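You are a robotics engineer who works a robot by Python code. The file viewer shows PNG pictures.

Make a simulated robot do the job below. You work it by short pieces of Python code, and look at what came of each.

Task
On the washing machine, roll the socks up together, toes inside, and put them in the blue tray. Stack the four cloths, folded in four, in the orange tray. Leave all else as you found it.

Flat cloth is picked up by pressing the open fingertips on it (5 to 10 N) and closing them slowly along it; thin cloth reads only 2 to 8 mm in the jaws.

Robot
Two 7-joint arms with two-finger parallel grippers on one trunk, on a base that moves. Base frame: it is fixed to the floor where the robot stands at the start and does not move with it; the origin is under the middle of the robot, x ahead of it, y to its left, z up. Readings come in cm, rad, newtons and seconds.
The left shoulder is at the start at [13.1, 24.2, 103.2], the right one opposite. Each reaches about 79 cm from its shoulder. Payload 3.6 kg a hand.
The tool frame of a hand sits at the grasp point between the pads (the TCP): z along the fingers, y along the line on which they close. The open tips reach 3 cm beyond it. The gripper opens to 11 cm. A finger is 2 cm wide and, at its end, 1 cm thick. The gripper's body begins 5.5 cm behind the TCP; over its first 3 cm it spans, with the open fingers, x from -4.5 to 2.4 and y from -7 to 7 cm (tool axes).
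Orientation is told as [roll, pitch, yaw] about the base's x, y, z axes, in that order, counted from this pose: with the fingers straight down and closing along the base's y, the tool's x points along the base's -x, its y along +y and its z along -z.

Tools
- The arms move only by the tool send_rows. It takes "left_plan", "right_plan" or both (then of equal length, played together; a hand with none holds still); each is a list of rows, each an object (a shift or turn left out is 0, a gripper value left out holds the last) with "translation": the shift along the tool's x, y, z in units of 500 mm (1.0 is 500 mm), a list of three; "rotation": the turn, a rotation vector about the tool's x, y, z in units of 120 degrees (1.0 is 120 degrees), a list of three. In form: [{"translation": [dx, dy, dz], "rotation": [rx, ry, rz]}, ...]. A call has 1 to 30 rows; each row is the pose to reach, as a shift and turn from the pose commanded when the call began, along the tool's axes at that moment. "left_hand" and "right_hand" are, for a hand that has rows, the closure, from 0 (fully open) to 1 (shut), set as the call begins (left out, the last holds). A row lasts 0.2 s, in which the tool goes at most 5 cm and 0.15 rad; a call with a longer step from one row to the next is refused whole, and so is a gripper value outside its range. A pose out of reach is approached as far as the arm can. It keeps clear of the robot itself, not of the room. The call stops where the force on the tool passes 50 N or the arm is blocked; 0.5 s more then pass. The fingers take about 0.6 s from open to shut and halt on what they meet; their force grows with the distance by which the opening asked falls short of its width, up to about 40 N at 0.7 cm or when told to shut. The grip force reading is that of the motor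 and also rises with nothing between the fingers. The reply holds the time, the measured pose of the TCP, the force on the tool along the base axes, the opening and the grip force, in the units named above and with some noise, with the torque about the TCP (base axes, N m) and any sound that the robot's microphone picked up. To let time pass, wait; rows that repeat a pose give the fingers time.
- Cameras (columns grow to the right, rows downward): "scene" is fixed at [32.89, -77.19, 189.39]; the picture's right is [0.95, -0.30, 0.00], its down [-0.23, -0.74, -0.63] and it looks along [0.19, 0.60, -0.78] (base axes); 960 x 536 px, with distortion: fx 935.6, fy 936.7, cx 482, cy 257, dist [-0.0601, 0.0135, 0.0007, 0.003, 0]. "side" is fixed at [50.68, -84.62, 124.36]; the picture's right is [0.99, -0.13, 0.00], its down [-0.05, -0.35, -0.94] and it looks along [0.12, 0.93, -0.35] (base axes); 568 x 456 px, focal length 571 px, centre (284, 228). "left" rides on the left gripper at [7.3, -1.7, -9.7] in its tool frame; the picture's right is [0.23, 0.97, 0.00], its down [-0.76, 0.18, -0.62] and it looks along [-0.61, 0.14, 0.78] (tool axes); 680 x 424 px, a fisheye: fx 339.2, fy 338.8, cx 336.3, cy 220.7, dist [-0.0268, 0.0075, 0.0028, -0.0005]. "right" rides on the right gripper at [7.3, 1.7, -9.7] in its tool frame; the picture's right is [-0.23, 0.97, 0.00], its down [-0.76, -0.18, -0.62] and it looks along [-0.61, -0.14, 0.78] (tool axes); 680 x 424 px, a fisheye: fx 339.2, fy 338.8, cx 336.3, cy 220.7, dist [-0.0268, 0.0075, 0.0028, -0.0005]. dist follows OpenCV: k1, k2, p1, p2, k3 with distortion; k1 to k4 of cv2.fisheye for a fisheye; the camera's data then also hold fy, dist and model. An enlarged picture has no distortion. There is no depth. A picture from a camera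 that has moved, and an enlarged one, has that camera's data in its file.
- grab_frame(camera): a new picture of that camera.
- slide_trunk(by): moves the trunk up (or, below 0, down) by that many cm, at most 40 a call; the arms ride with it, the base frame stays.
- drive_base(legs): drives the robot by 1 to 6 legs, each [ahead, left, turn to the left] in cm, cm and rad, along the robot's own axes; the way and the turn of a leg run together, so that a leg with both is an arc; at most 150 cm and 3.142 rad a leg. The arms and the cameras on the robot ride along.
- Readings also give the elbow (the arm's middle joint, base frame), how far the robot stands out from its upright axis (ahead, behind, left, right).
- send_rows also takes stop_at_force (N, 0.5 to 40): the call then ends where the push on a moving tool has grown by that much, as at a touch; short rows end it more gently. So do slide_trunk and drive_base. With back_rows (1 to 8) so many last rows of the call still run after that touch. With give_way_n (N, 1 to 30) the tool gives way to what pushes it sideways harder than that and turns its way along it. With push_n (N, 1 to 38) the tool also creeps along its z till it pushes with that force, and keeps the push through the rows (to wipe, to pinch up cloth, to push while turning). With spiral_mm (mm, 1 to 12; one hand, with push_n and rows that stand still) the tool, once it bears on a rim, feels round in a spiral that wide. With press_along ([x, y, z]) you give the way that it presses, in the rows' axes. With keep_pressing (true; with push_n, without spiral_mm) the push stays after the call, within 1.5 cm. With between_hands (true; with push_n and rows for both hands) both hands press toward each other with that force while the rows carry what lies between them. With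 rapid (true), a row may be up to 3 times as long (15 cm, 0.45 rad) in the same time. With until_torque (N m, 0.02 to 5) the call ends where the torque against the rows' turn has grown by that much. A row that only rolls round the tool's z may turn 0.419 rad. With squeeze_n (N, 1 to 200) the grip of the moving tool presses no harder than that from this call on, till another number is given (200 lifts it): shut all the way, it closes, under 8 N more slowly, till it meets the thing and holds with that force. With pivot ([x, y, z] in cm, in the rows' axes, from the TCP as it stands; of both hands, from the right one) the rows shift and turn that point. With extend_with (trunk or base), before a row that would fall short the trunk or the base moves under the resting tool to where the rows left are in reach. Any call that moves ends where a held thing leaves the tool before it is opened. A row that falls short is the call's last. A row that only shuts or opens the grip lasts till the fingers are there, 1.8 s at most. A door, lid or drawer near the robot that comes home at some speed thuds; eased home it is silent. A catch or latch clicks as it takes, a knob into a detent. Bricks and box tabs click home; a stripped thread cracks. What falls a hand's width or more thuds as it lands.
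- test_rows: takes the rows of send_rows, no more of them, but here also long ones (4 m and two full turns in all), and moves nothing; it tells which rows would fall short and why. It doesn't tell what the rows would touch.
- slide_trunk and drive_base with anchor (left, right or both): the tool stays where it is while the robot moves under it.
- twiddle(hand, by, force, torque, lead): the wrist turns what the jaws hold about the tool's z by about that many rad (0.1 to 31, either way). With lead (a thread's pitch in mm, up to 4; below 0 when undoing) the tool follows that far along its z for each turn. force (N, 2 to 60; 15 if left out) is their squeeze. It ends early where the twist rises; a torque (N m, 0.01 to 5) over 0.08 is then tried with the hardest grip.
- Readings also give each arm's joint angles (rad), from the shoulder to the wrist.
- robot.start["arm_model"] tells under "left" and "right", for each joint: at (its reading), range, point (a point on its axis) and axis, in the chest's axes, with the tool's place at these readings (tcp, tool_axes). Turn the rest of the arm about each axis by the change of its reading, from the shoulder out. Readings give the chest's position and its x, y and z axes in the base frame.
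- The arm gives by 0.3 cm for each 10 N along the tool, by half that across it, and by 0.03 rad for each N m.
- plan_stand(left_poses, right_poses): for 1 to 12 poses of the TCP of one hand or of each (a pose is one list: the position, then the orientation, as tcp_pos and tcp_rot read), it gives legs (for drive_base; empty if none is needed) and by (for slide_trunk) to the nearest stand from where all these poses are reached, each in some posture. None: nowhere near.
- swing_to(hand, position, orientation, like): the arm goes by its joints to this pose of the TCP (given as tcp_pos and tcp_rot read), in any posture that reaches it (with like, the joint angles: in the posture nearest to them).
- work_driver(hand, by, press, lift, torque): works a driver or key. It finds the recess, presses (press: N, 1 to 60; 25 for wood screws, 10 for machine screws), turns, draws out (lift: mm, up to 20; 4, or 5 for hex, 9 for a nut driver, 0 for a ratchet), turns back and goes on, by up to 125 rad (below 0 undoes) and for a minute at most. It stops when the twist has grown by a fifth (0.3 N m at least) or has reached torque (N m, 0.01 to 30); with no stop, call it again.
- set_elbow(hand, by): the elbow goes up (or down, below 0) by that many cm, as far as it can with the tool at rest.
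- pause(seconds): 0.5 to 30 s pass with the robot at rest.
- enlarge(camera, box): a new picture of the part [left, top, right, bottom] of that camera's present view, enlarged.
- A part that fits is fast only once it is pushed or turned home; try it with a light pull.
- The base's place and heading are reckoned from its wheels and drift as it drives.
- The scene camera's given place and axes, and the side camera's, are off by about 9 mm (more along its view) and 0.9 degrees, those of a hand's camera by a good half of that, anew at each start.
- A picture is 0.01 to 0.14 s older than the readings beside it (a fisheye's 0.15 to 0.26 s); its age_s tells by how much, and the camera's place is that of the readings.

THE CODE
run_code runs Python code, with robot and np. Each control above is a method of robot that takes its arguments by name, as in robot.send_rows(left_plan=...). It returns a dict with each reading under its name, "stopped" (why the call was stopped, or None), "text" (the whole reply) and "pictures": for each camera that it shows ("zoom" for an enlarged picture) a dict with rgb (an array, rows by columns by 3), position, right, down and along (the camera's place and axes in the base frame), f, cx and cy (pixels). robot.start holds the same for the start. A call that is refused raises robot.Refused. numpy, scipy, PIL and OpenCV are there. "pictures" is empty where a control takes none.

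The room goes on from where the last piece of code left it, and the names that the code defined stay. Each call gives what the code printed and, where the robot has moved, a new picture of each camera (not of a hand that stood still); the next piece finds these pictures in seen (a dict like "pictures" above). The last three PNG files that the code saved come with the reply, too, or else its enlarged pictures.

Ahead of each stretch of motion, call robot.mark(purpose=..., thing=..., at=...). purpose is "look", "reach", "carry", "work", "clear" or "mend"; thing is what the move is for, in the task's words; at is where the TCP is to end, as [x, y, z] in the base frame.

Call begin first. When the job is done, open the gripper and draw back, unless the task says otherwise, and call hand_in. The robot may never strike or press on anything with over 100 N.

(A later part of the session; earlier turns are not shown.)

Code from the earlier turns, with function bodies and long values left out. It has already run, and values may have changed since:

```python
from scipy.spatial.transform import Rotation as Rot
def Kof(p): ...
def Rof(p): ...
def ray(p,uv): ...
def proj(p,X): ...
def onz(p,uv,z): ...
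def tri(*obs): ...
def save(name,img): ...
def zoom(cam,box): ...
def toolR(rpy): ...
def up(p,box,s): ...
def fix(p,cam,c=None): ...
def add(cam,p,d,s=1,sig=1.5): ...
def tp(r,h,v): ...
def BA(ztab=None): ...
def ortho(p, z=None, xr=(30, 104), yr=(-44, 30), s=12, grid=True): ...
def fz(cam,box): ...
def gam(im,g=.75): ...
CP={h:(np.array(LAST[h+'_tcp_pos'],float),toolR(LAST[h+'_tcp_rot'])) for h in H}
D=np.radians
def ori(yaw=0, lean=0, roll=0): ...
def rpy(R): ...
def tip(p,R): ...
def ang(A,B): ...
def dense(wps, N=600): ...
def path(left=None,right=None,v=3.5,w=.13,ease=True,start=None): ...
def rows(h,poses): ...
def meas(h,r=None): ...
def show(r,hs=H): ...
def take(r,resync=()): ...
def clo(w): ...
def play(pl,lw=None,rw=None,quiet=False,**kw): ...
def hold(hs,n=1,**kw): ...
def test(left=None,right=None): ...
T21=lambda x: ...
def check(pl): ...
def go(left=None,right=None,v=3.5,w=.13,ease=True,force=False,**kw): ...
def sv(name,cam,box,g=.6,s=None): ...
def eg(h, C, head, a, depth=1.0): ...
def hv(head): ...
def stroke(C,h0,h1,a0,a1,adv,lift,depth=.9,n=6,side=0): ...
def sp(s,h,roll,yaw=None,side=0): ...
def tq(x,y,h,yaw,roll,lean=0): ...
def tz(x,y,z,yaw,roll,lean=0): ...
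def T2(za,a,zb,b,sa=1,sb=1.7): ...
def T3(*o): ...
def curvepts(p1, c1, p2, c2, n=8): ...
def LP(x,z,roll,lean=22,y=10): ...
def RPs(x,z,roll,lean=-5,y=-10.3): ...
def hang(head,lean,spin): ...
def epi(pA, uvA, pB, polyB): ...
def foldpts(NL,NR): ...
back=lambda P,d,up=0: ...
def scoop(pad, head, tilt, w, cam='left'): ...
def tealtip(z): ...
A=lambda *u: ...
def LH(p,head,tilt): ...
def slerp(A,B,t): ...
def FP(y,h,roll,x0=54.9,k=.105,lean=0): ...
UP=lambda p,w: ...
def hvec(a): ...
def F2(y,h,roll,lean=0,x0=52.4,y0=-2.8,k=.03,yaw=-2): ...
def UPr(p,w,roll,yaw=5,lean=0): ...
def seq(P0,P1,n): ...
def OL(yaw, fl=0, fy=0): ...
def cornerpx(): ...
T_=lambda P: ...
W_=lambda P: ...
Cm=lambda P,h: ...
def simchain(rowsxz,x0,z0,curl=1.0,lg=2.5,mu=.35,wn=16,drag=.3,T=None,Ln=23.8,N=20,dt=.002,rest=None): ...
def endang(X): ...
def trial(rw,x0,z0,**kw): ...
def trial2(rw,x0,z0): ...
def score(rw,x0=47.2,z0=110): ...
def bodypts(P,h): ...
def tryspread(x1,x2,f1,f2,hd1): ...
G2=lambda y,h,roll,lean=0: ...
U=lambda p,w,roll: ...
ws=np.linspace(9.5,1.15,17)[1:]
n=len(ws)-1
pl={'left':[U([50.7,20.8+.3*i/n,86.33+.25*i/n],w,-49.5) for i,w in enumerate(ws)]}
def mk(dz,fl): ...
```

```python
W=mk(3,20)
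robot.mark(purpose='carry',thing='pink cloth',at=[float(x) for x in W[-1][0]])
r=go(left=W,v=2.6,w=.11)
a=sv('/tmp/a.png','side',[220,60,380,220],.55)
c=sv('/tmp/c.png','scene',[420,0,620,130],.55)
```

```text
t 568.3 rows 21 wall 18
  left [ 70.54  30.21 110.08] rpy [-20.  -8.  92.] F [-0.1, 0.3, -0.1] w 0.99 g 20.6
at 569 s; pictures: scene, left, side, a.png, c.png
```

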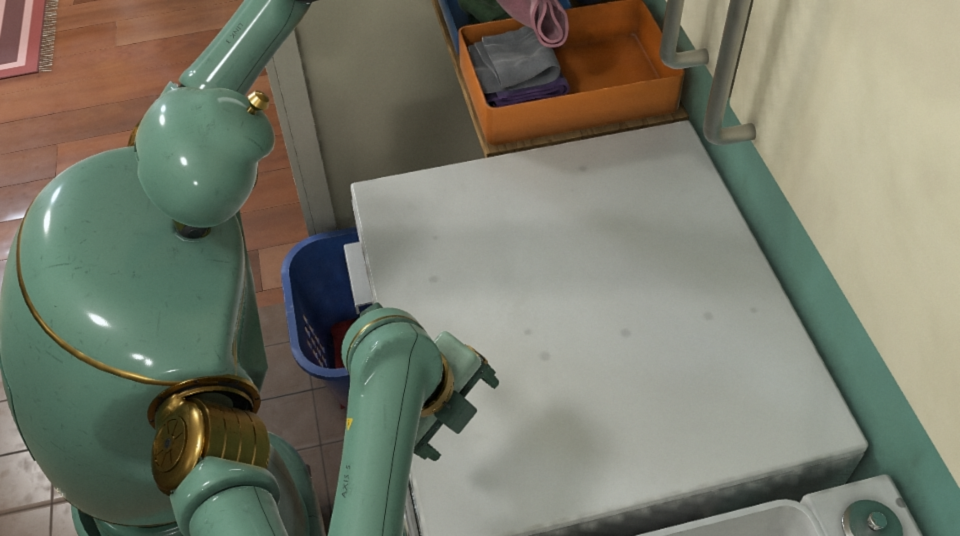

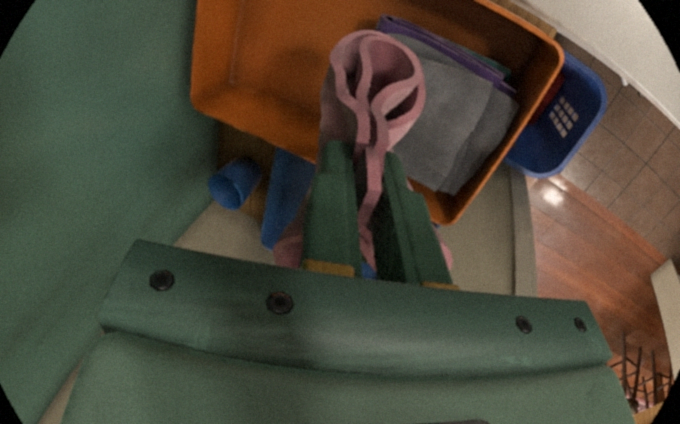

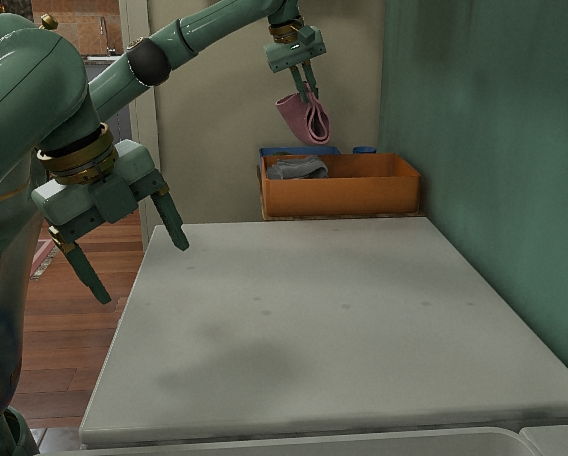

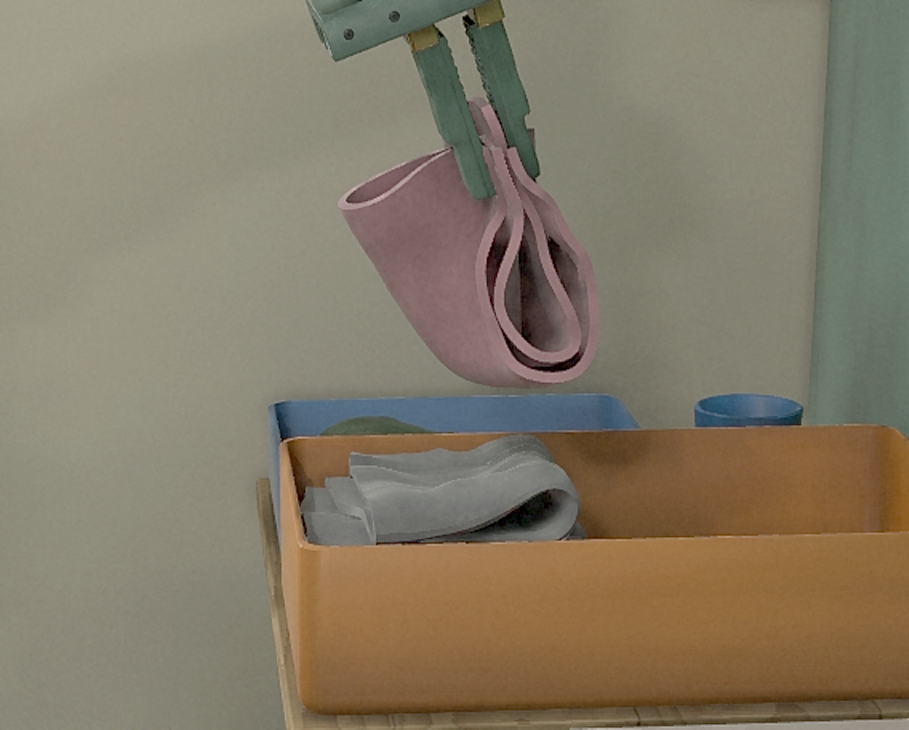

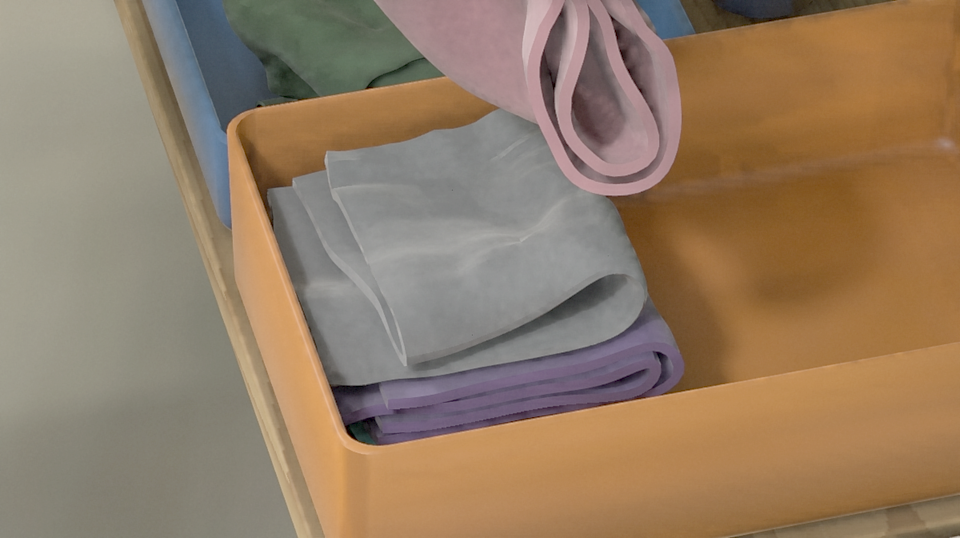

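```python
print('tips',T_(meas('left')))
print('near bottom',tri((a,(549/1.6,382/1.6)),(c,(618,195))))
print('near right',tri((a,(599/1.6,320/1.6)),(c,(681,110))))
print('near left',tri((a,(477/1.6,275/1.6)),(c,(527,65))))
print('gray top near hem',tri((a,(373/1.6,517/1.6)),(c,(407,360))))
print('gray top far hem',tri((a,(350/1.6,454/1.6)),(c,(326,152))))
print('gray fold near',tri((a,(578/1.6,510/1.6)),(c,(646,290))))
print('gray fold far top',tri((a,(525/1.6,436/1.6)),(c,(500,110))))
def ony(p,uv,y):
    d=ray(p,uv)[0];o=np.array(p['position']);return o+d*(y-o[1])/d[1]
for y in (38,40,41): print('far corner',ony(a,(340/1.6,205/1.6),y),'far bottom',ony(a,(490/1.6,385/1.6),y),'far top',ony(a,(480/1.6,100/1.6),y))
l=sv('/tmp/l.png','left',[240,0,560,280],.6)
```

```text
tips [ 71.56  30.63 107.29]
near bottom (array([72.49, 27.28, 98.45]), array([0.04, 0.04]))
near right (array([ 74.96,  28.08, 101.01]), array([0.06, 0.06]))
near left (array([ 69.75,  30.03, 102.8 ]), array([0.05, 0.05]))
gray top near hem (array([64.59, 27.62, 92.46]), array([0.07, 0.07]))
gray top far hem (array([65.15, 40.6 , 92.09]), array([0.02, 0.02]))
gray fold near (array([74.4 , 29.06, 92.03]), array([0.04, 0.04]))
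gray fold far top (array([73.18, 40.65, 92.49]), array([0.81, 0.81]))
far corner [ 64.47  38.   104.76] far bottom [71.71 38.   95.93] far top [ 71.09  38.   109.45]
far corner [ 64.7   40.   104.44] far bottom [72.06 40.   95.47] far top [ 71.43  40.   109.21]
far corner [ 64.81  41.   104.28] far bottom [72.23 41.   95.24] far top [ 71.59  41.   109.08]
at 569 s; pictures: l.png
```

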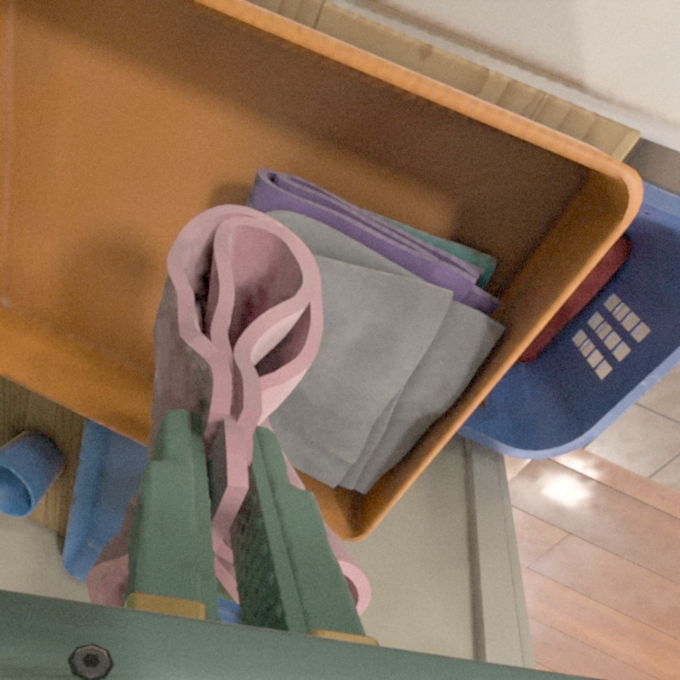

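```python
W1=[tip([72.7,31.1,104.3],OL(90,22,11)),tip([72.0,31.4,101.6],OL(89,26,12)),tip([69.6,31.5,99.4],OL(89,32,10))]
W2=[tip([67.4,31.5,96.9],OL(89,36,8)),tip([66.3,31.5,95.2],OL(89,36,6))]
print(check(path(left=W1+W2,v=1.8,w=.1)))
robot.mark(purpose='carry',thing='pink cloth',at=[float(x) for x in W2[-1][0]])
r=go(left=W1,v=1.8,w=.1)
a=sv('/tmp/a.png','side',[235,90,375,215],.55)
c=sv('/tmp/c.png','scene',[440,0,620,120],.55)
```

```text
None
t 571.2 rows 7 wall 8
  left [ 68.06  30.88 102.  ] rpy [-32.  -9.  95.] F [-0.2, 0.3, 0.4] w 0.99 g 21.3
at 571 s; pictures: scene, left, side, a.png, c.png
```

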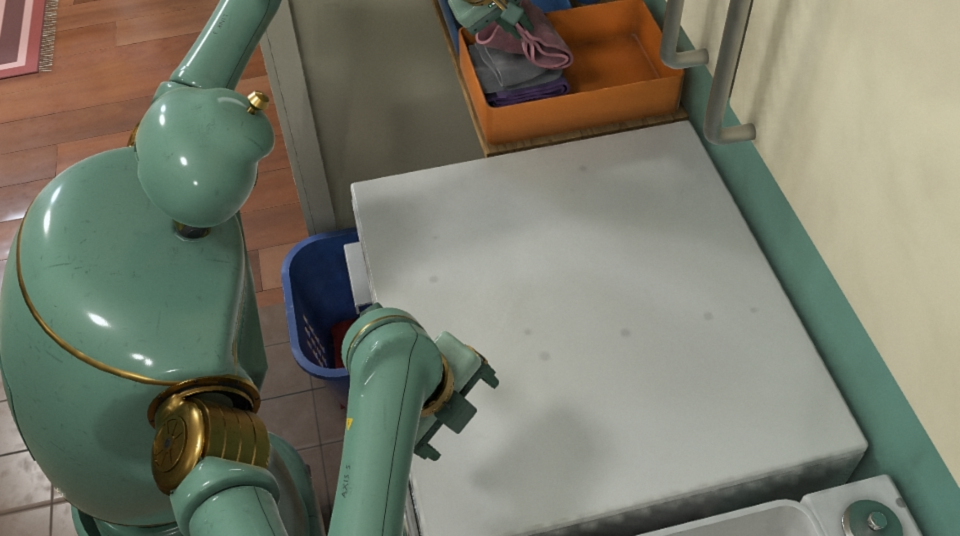

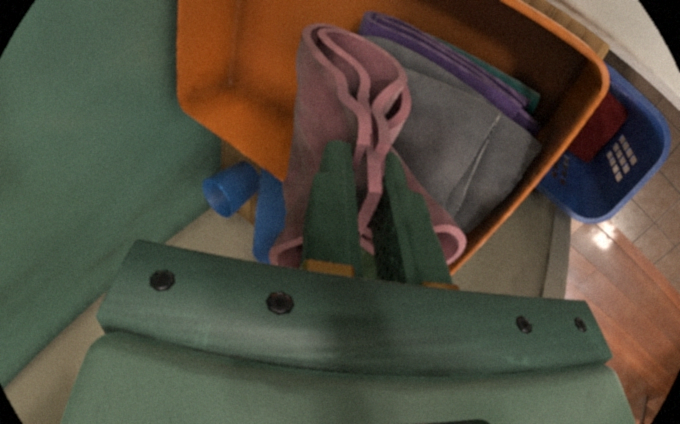

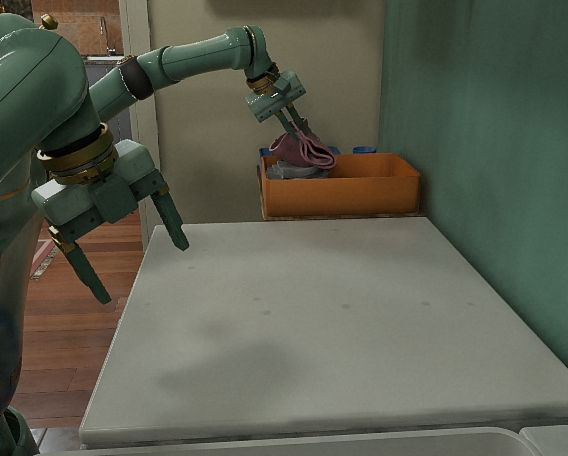

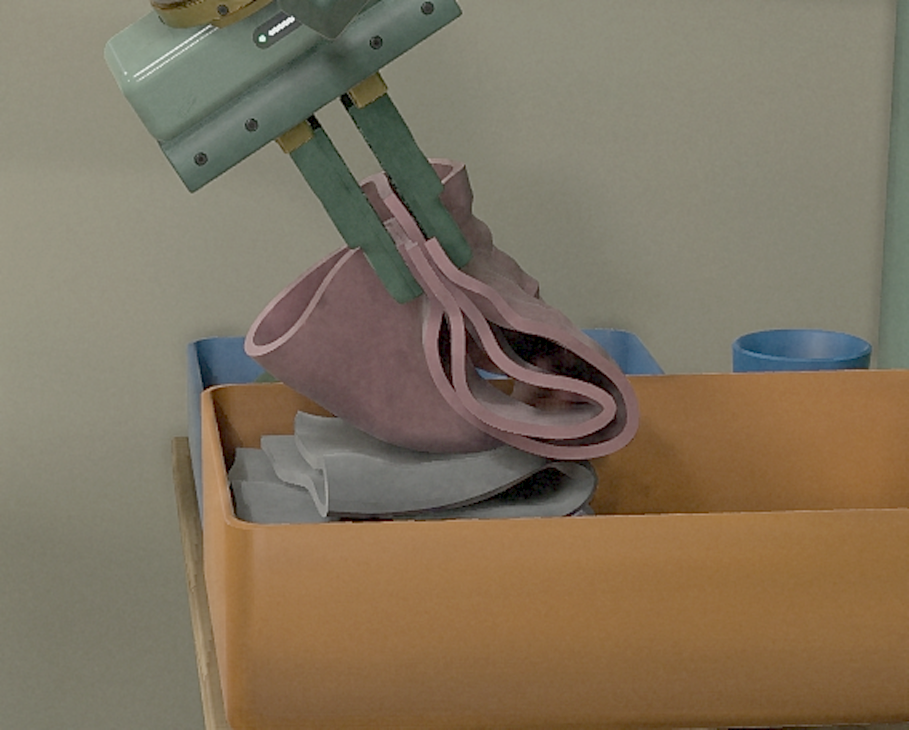

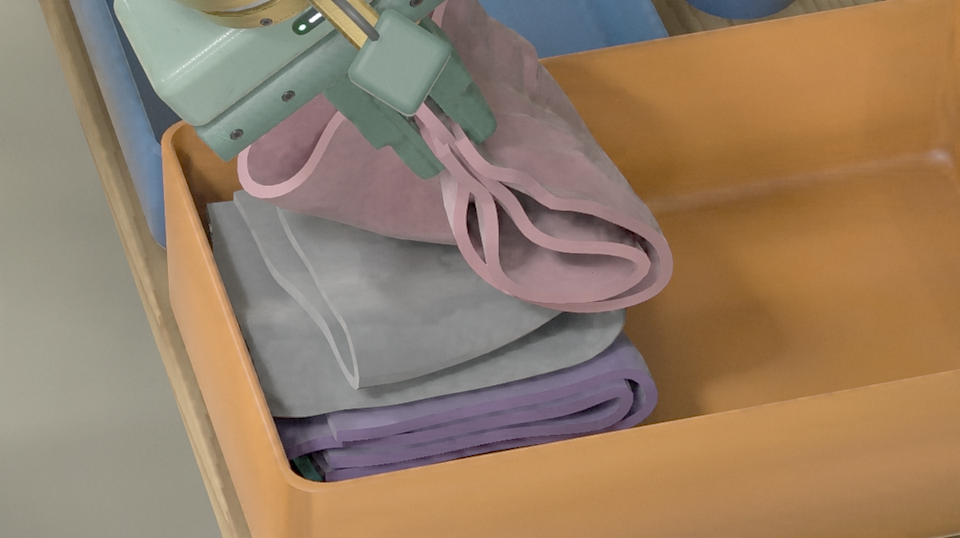

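```python
print('tips',T_(meas('left')))
print('near fold',tri((a,(638/1.6,415/1.6)),(c,(673,265))))
print('near bottom',tri((a,(570/1.6,458/1.6)),(c,(585,311))))
print('far corner',tri((a,(250/1.6,350/1.6)),(c,(252,192))))
print('gray top near hem',tri((a,(327/1.6,515/1.6)),(c,(358,386))))
print('rim near-right corner',tri((a,(238/1.6,522/1.6)),(c,(305,485))),'rim near-left',tri((a,(205/1.6,390/1.6)),(c,(170,128))))
print('purple fold',onz(c,(656,400),89))
```

```text
tips [69.63 31.42 99.5 ]
near fold (array([76.11, 28.17, 94.5 ]), array([0.02, 0.02]))
near bottom (array([73.5 , 28.77, 92.78]), array([0.29, 0.29]))
far corner (array([62.98, 34.95, 95.71]), array([0.02, 0.02]))
gray top near hem (array([65.12, 29.46, 90.9 ]), array([0.02, 0.02]))
rim near-right corner (array([61.37, 23.46, 92.55]), array([0.07, 0.07])) rim near-left (array([62.18, 43.67, 92.1 ]), array([0.13, 0.13]))
purple fold [[75.6  27.59 89.  ]]
at 571 s; pictures: none, as the robot has not moved
```

```python
W2=[tip([67.2,31.7,97.0],OL(89,36,8)),tip([65.9,31.8,95.0],OL(89,38,6))]
robot.mark(purpose='carry',thing='pink cloth',at=[float(x) for x in W2[-1][0]])
r=go(left=W2,v=1.8,w=.1)
a=sv('/tmp/a.png','side',[235,90,375,215],.55)
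c=sv('/tmp/c.png','scene',[440,0,620,120],.55)
```

```text
t 572.7 rows 5 wall 7
  left [64.14 31.38 97.5 ] rpy [-38.  -6.  93.] F [-0.2, 0.3, 0.2] w 1.02 g 21.3
at 573 s; pictures: scene, left, side, a.png, c.png
```

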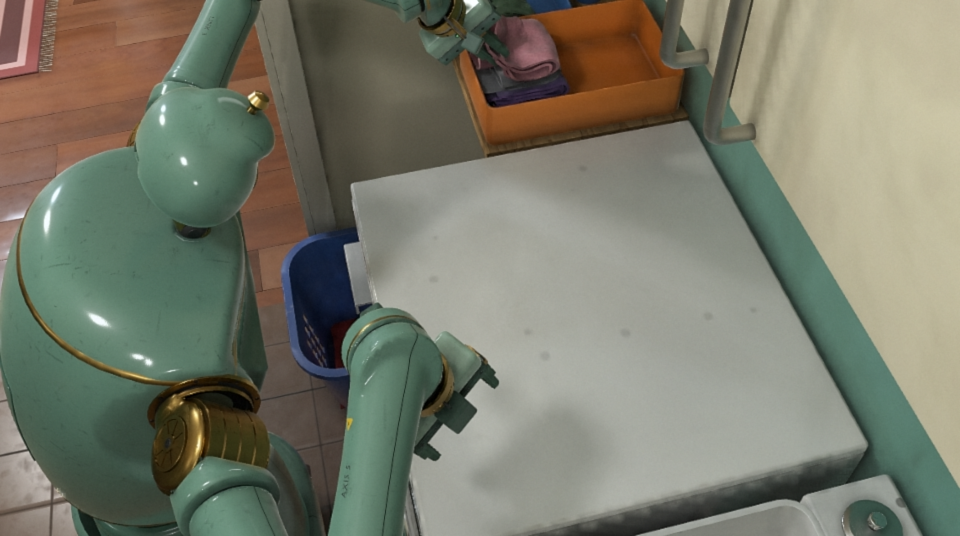

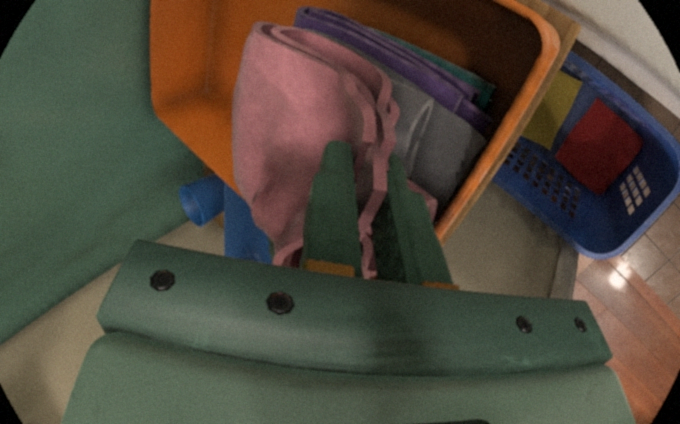

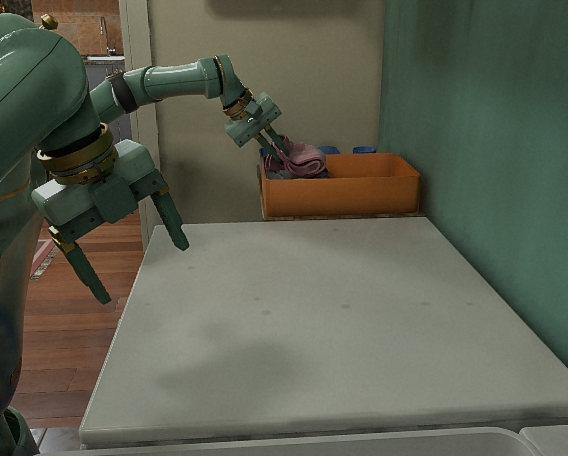

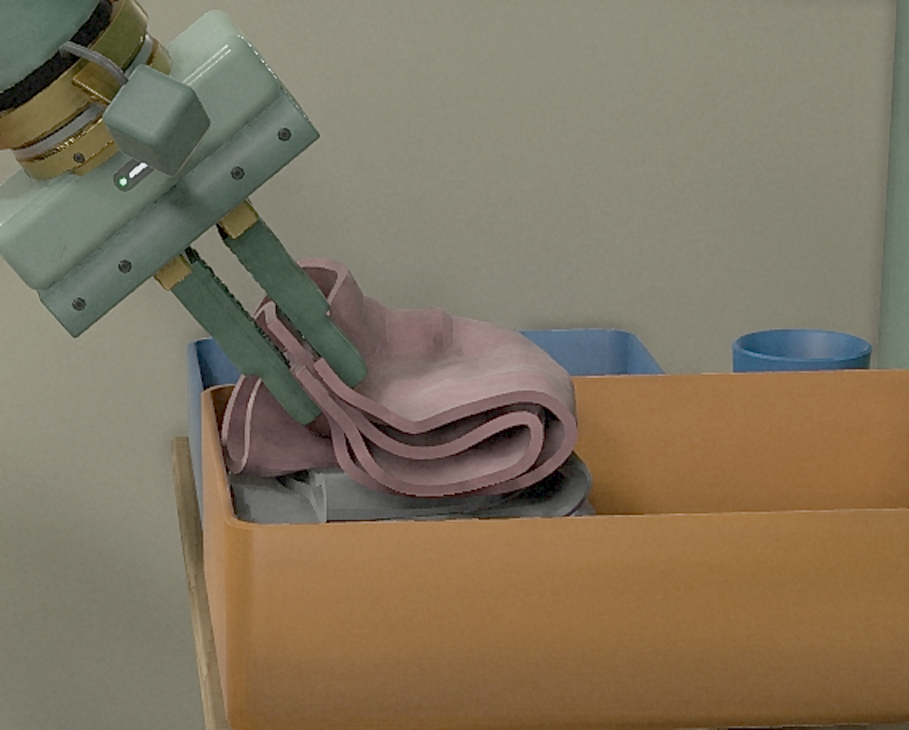

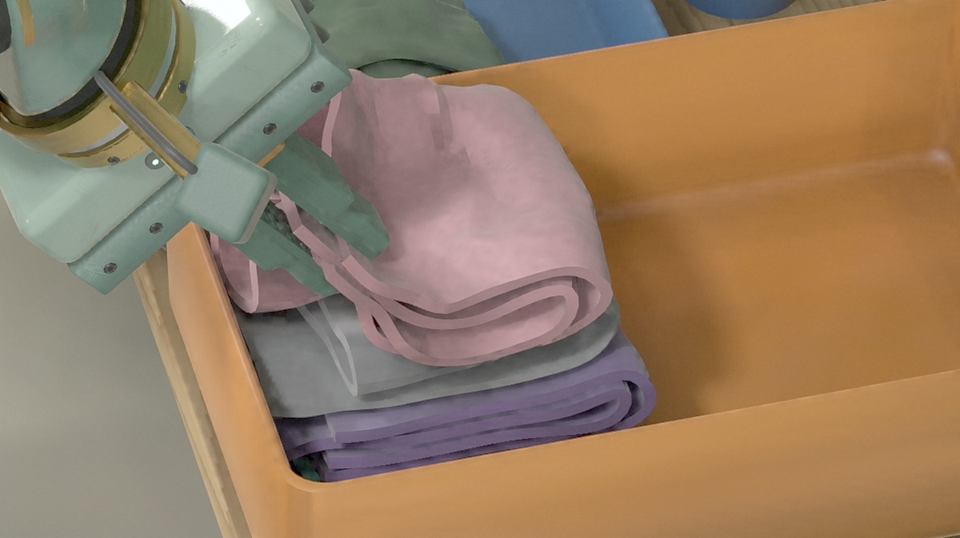

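```python
print('tips',T_(meas('left')))
print('corner',tri((a,(236/1.6,474/1.6)),(c,(252,311))))
print('fold near',tri((a,(577/1.6,440/1.6)),(c,(611,295))))
a2=sv('/tmp/a.png','side',[255,125,315,185],.5)
c2=sv('/tmp/c.png','scene',[460,10,540,90],.5)
l=sv('/tmp/l.png','left',[280,60,520,300],.55)
```

```text
tips [65.99 31.7  95.16]
corner (array([62.42, 33.84, 91.36]), array([0.15, 0.15]))
fold near (array([73.94, 28.29, 93.63]), array([0.01, 0.01]))
at 573 s; pictures: a.png, c.png, l.png
```

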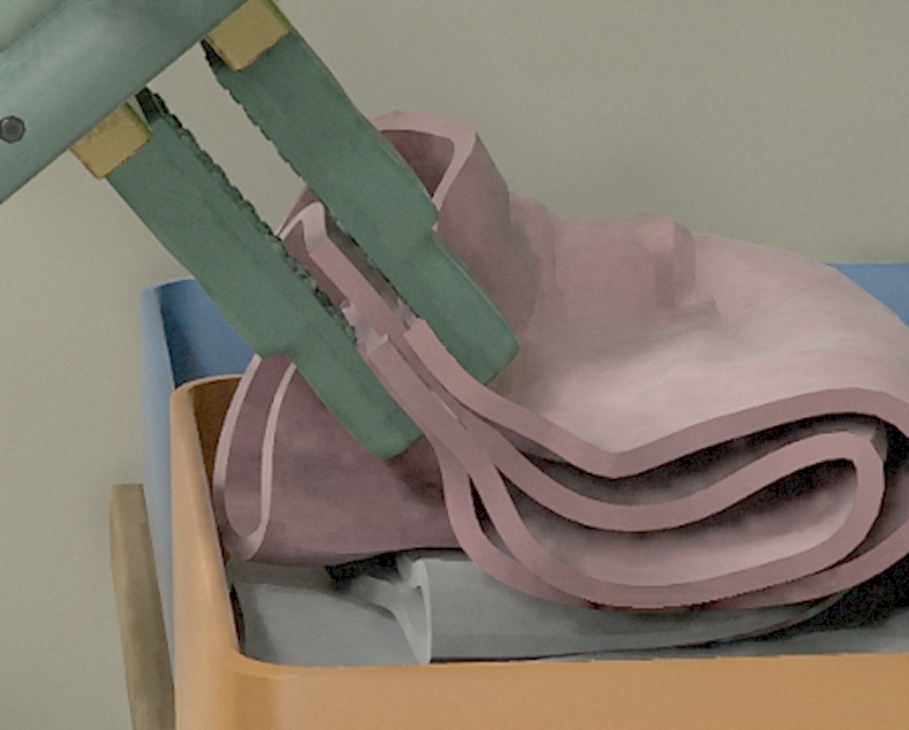

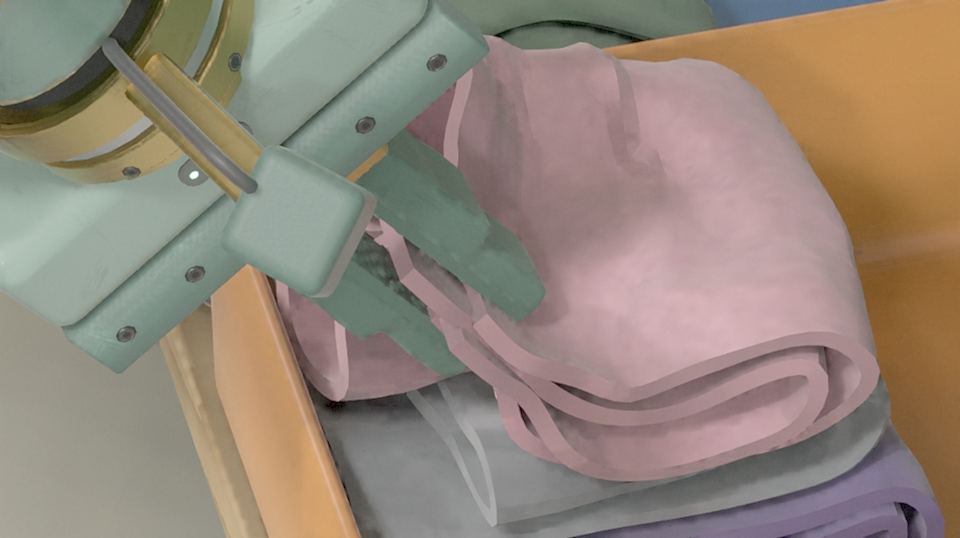

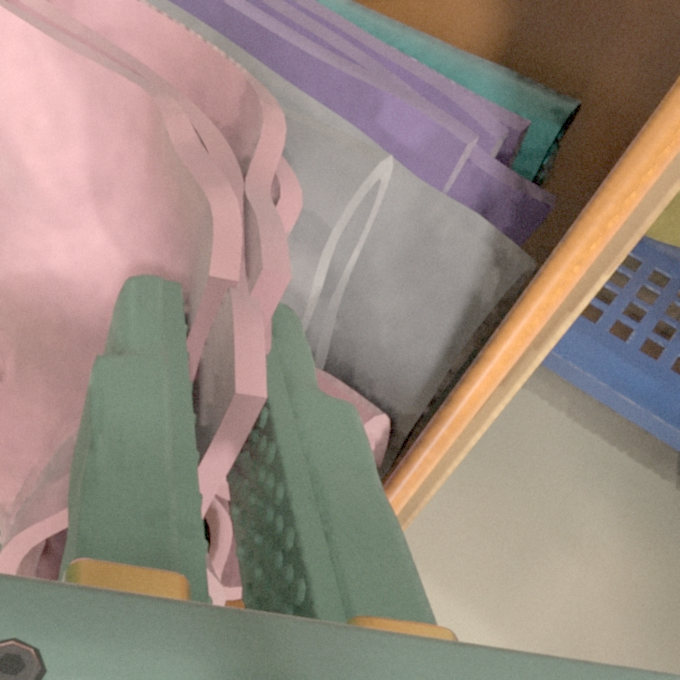

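```python
RX=lambda d:Rot.from_euler('x',D(d)).as_matrix()
Q=[tip([67.2,32.6,98.2],RX(8)@OL(88,36,6)),tip([67.5,36.6,98.6],RX(17)@OL(85,36,4)),tip([67.0,37.2,95.6],RX(12)@OL(85,41,3))]
Q2=[tip([66.6,34.5,94.6],RX(5)@OL(88,43,4)),tip([66.3,31.6,94.3],OL(91,45,5))]
print(check(path(left=Q+Q2,v=1.8,w=.1)))
robot.mark(purpose='mend',thing='pink cloth',at=[float(x) for x in Q2[-1][0]])
r=go(left=Q,v=1.8,w=.1)
a=sv('/tmp/a.png','side',[245,110,345,200],.5)
c=sv('/tmp/c.png','scene',[440,0,620,120],.55)
```

```text
None
t 574.7 rows 8 wall 11
  left [65.13 36.46 97.95] rpy [-40. -18.  88.] F [-0.6, 0.5, 0.1] w 0.99 g 21.6
at 575 s; pictures: scene, left, side, a.png, c.png
```

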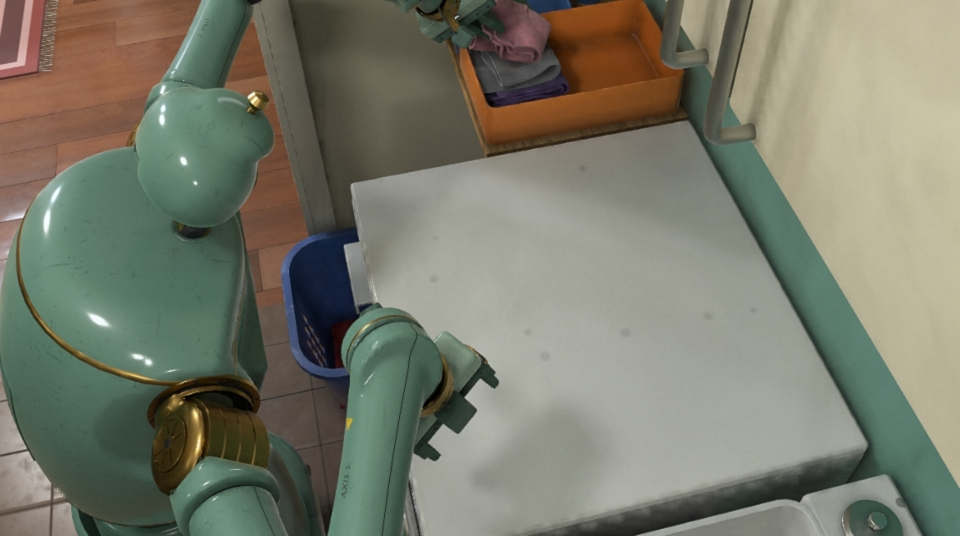

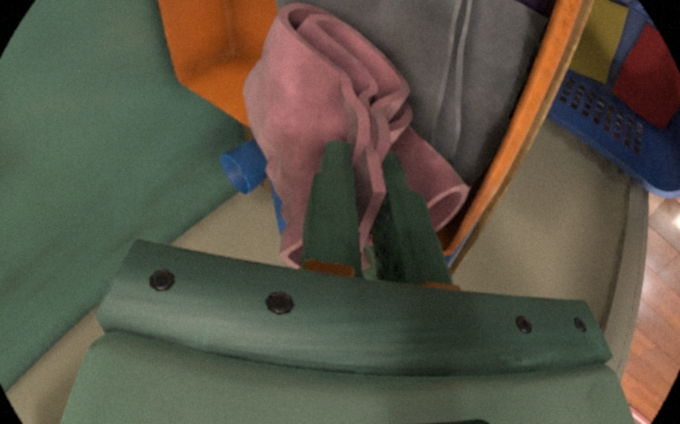

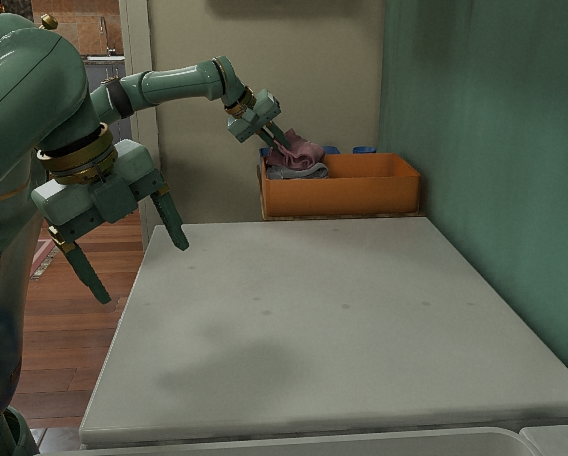

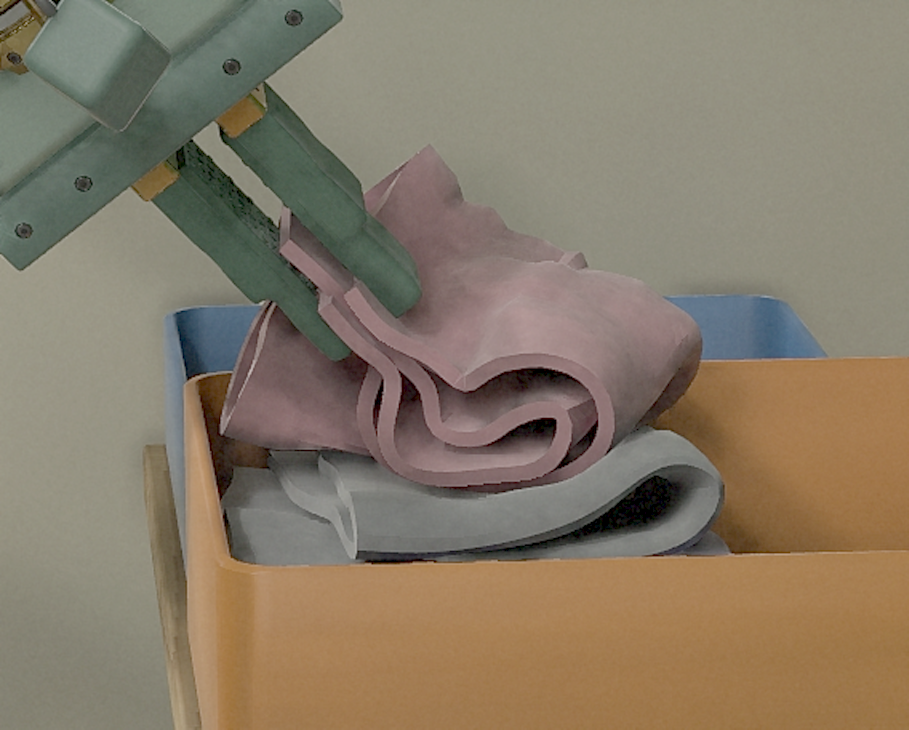

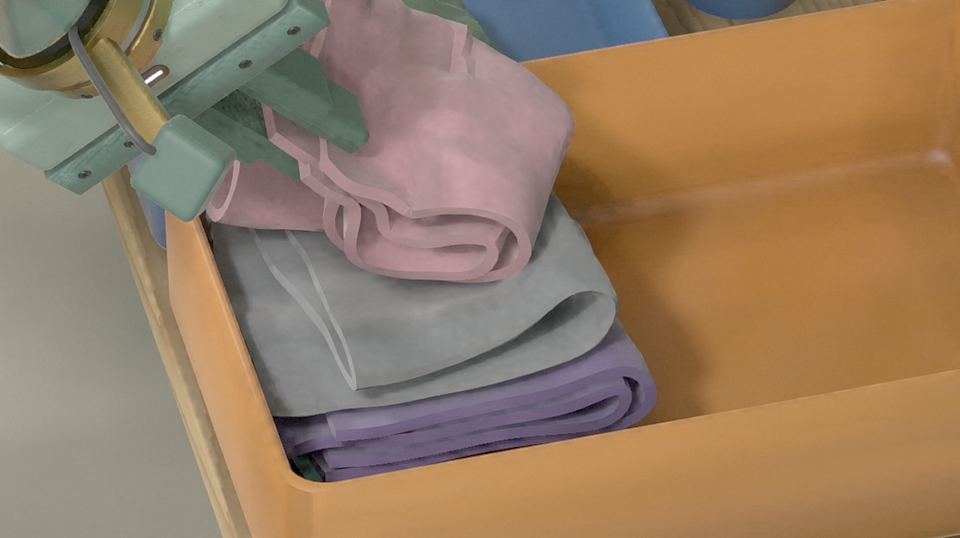

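```python
print('tips',T_(meas('left')))
print('corner',tri((a,(221/1.6,432/1.6)),(c,(212,220))))
print('fold near',tri((a,(613/1.6,420/1.6)),(c,(531,245))))
print('fold far',tri((a,(701/1.6,335/1.6)),(c,(573,122))))
l=sv('/tmp/l.png','left',[230,0,530,300],.55)
c2=sv('/tmp/c.png','scene',[460,0,570,70],.5)
```

```text
tips [67.09 37.09 95.77]
corner (array([62.44, 38.52, 91.86]), array([0.01, 0.01]))
fold near (array([72.16, 31.71, 93.59]), array([0.03, 0.03]))
fold far (array([75.38, 36.5 , 94.6 ]), array([0.03, 0.03]))
at 575 s; pictures: l.png, c.png
```

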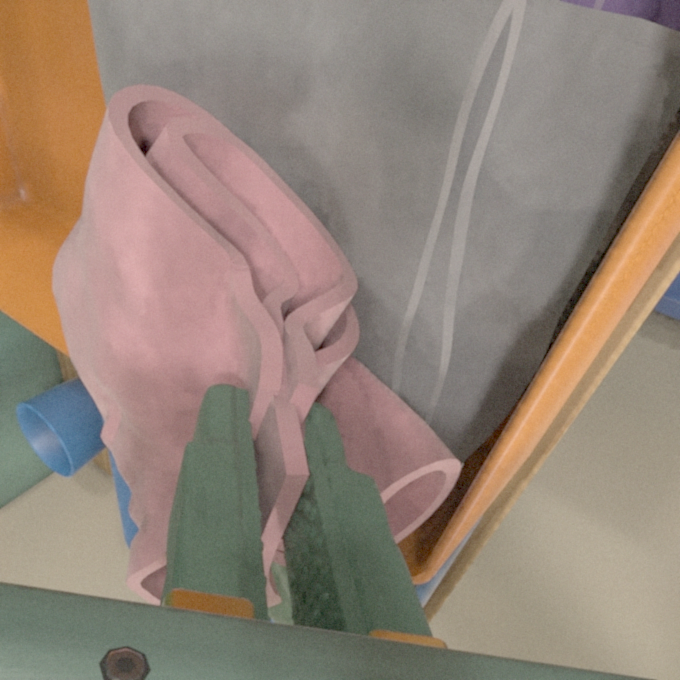

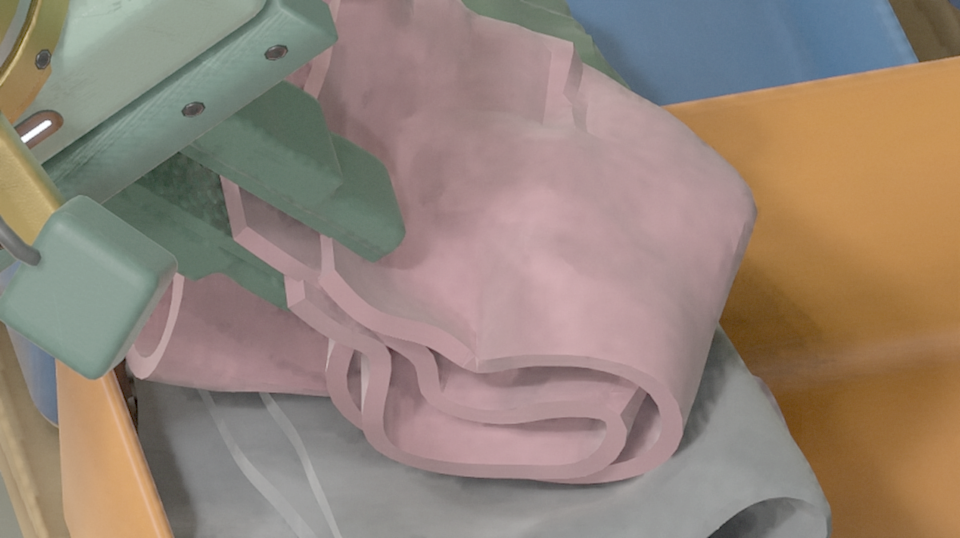

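```python
Q2=[tip([66.8,34.8,94.9],RX(5)@OL(88,43,4)),tip([66.4,30.6,94.2],RX(-2)@OL(92,45,5))]
robot.mark(purpose='mend',thing='pink cloth',at=[float(x) for x in Q2[-1][0]])
r=go(left=Q2,v=1.5,w=.09)
a=sv('/tmp/a.png','side',[245,110,345,200],.5)
c=sv('/tmp/c.png','scene',[440,0,620,120],.55)
l=sv('/tmp/l.png','left',[200,0,520,320],.55)
```

```text
Traceback (most recent call last):
  File "code263", line 3, in <module>
    r=go(left=Q2,v=1.5,w=.09)
  File "code15", line 8, in go
    if t and not force: raise RuntimeError(t)
                        ^^^^^^^^^^^^^^^^^^^^^
RuntimeError: left hand would fall short: row 6 (row 6: joint 1, 7 at its end (1 is at the shoulder); short by 0.6 cm and 0.017 rad; another posture of the arm reaches the last pose; with extend_with the robot looks for a place from which the rows are in reach)
at 575 s; pictures: scene, side
```

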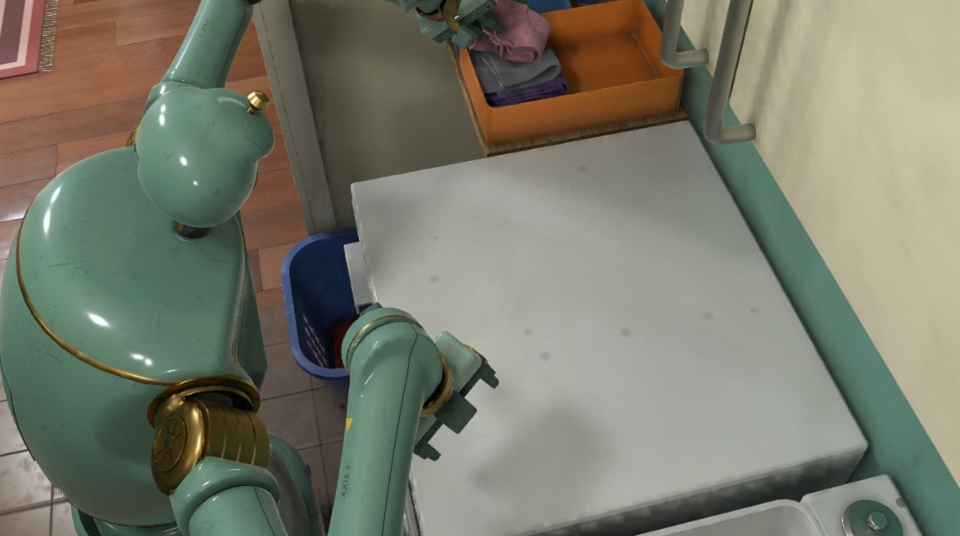

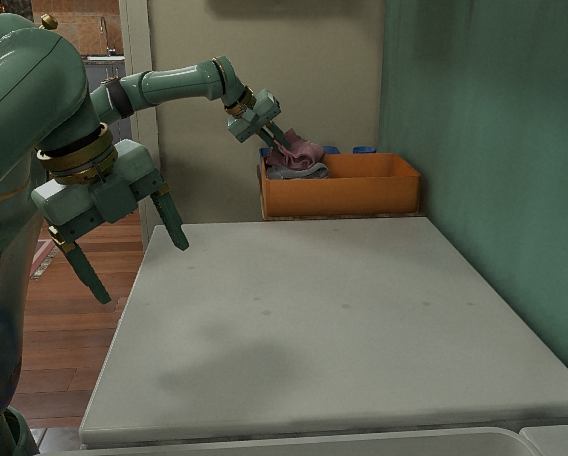

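```python
for yaw,fl,fy in ((90,42,5),(89,40,6),(88,42,5),(88,38,5),(90,36,5)):
    Q2=[tip([66.8,34.8,94.9],RX(5)@OL(87,41,4)),tip([66.4,30.6,94.2],OL(yaw,fl,fy))]
    E=Q2[-1]
    print(yaw,fl,fy,check(path(left=Q2,v=1.5,w=.09)),'|',check(path(left=Q2+[back(E,4,1),tip([58,29,104],OL(70,fl-8,0))],v=1.5,w=.09)))
```

```text
90 42 5 None | None
89 40 6 None | None
88 42 5 None | None
88 38 5 None | None
90 36 5 None | None
at 575 s; pictures: scene, side
```

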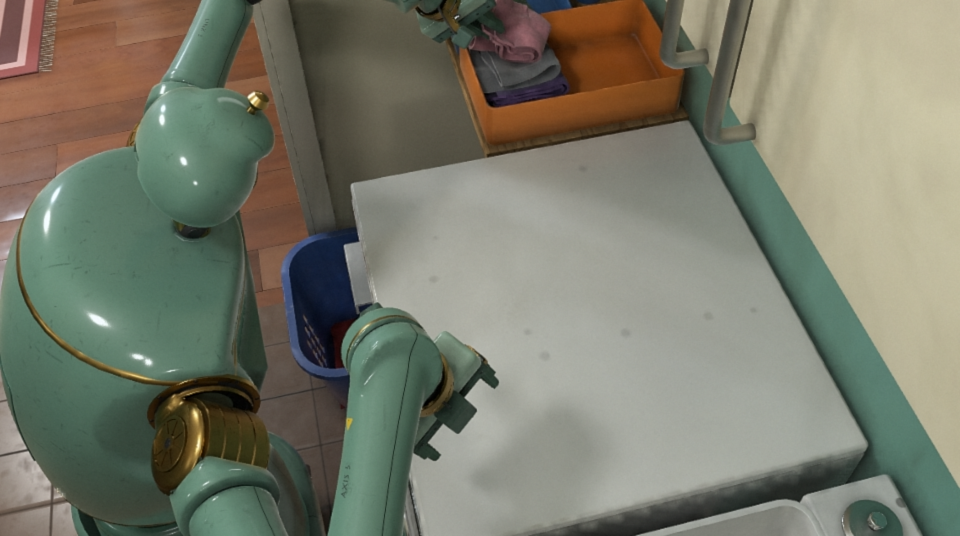

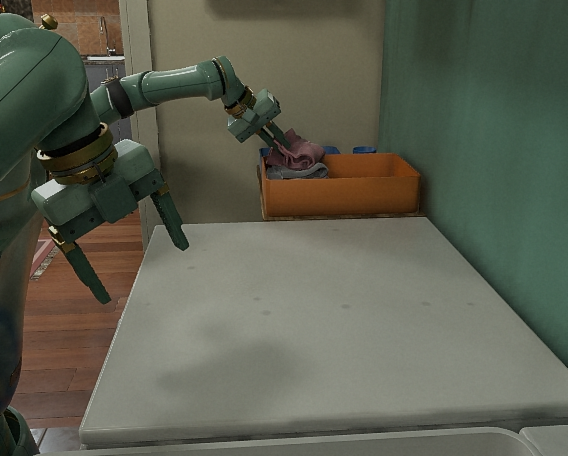

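```python
Q2=[tip([66.8,34.8,94.9],RX(5)@OL(87,41,4)),tip([66.4,30.6,94.2],OL(89,41,5))]
robot.mark(purpose='mend',thing='pink cloth',at=[float(x) for x in Q2[-1][0]])
r=go(left=Q2,v=1.5,w=.09)
a=sv('/tmp/a.png','side',[245,110,345,200],.5)
c=sv('/tmp/c.png','scene',[440,0,620,120],.55)
l=sv('/tmp/l.png','left',[200,0,520,320],.55)
```

```text
t 576.6 rows 6 wall 12
  left [64.54 30.26 96.56] rpy [-41.  -5.  92.] F [0.1, 1.1, 0.3] w 0.99 g 20.8
at 577 s; pictures: scene, left, side, a.png, c.png, l.png
```

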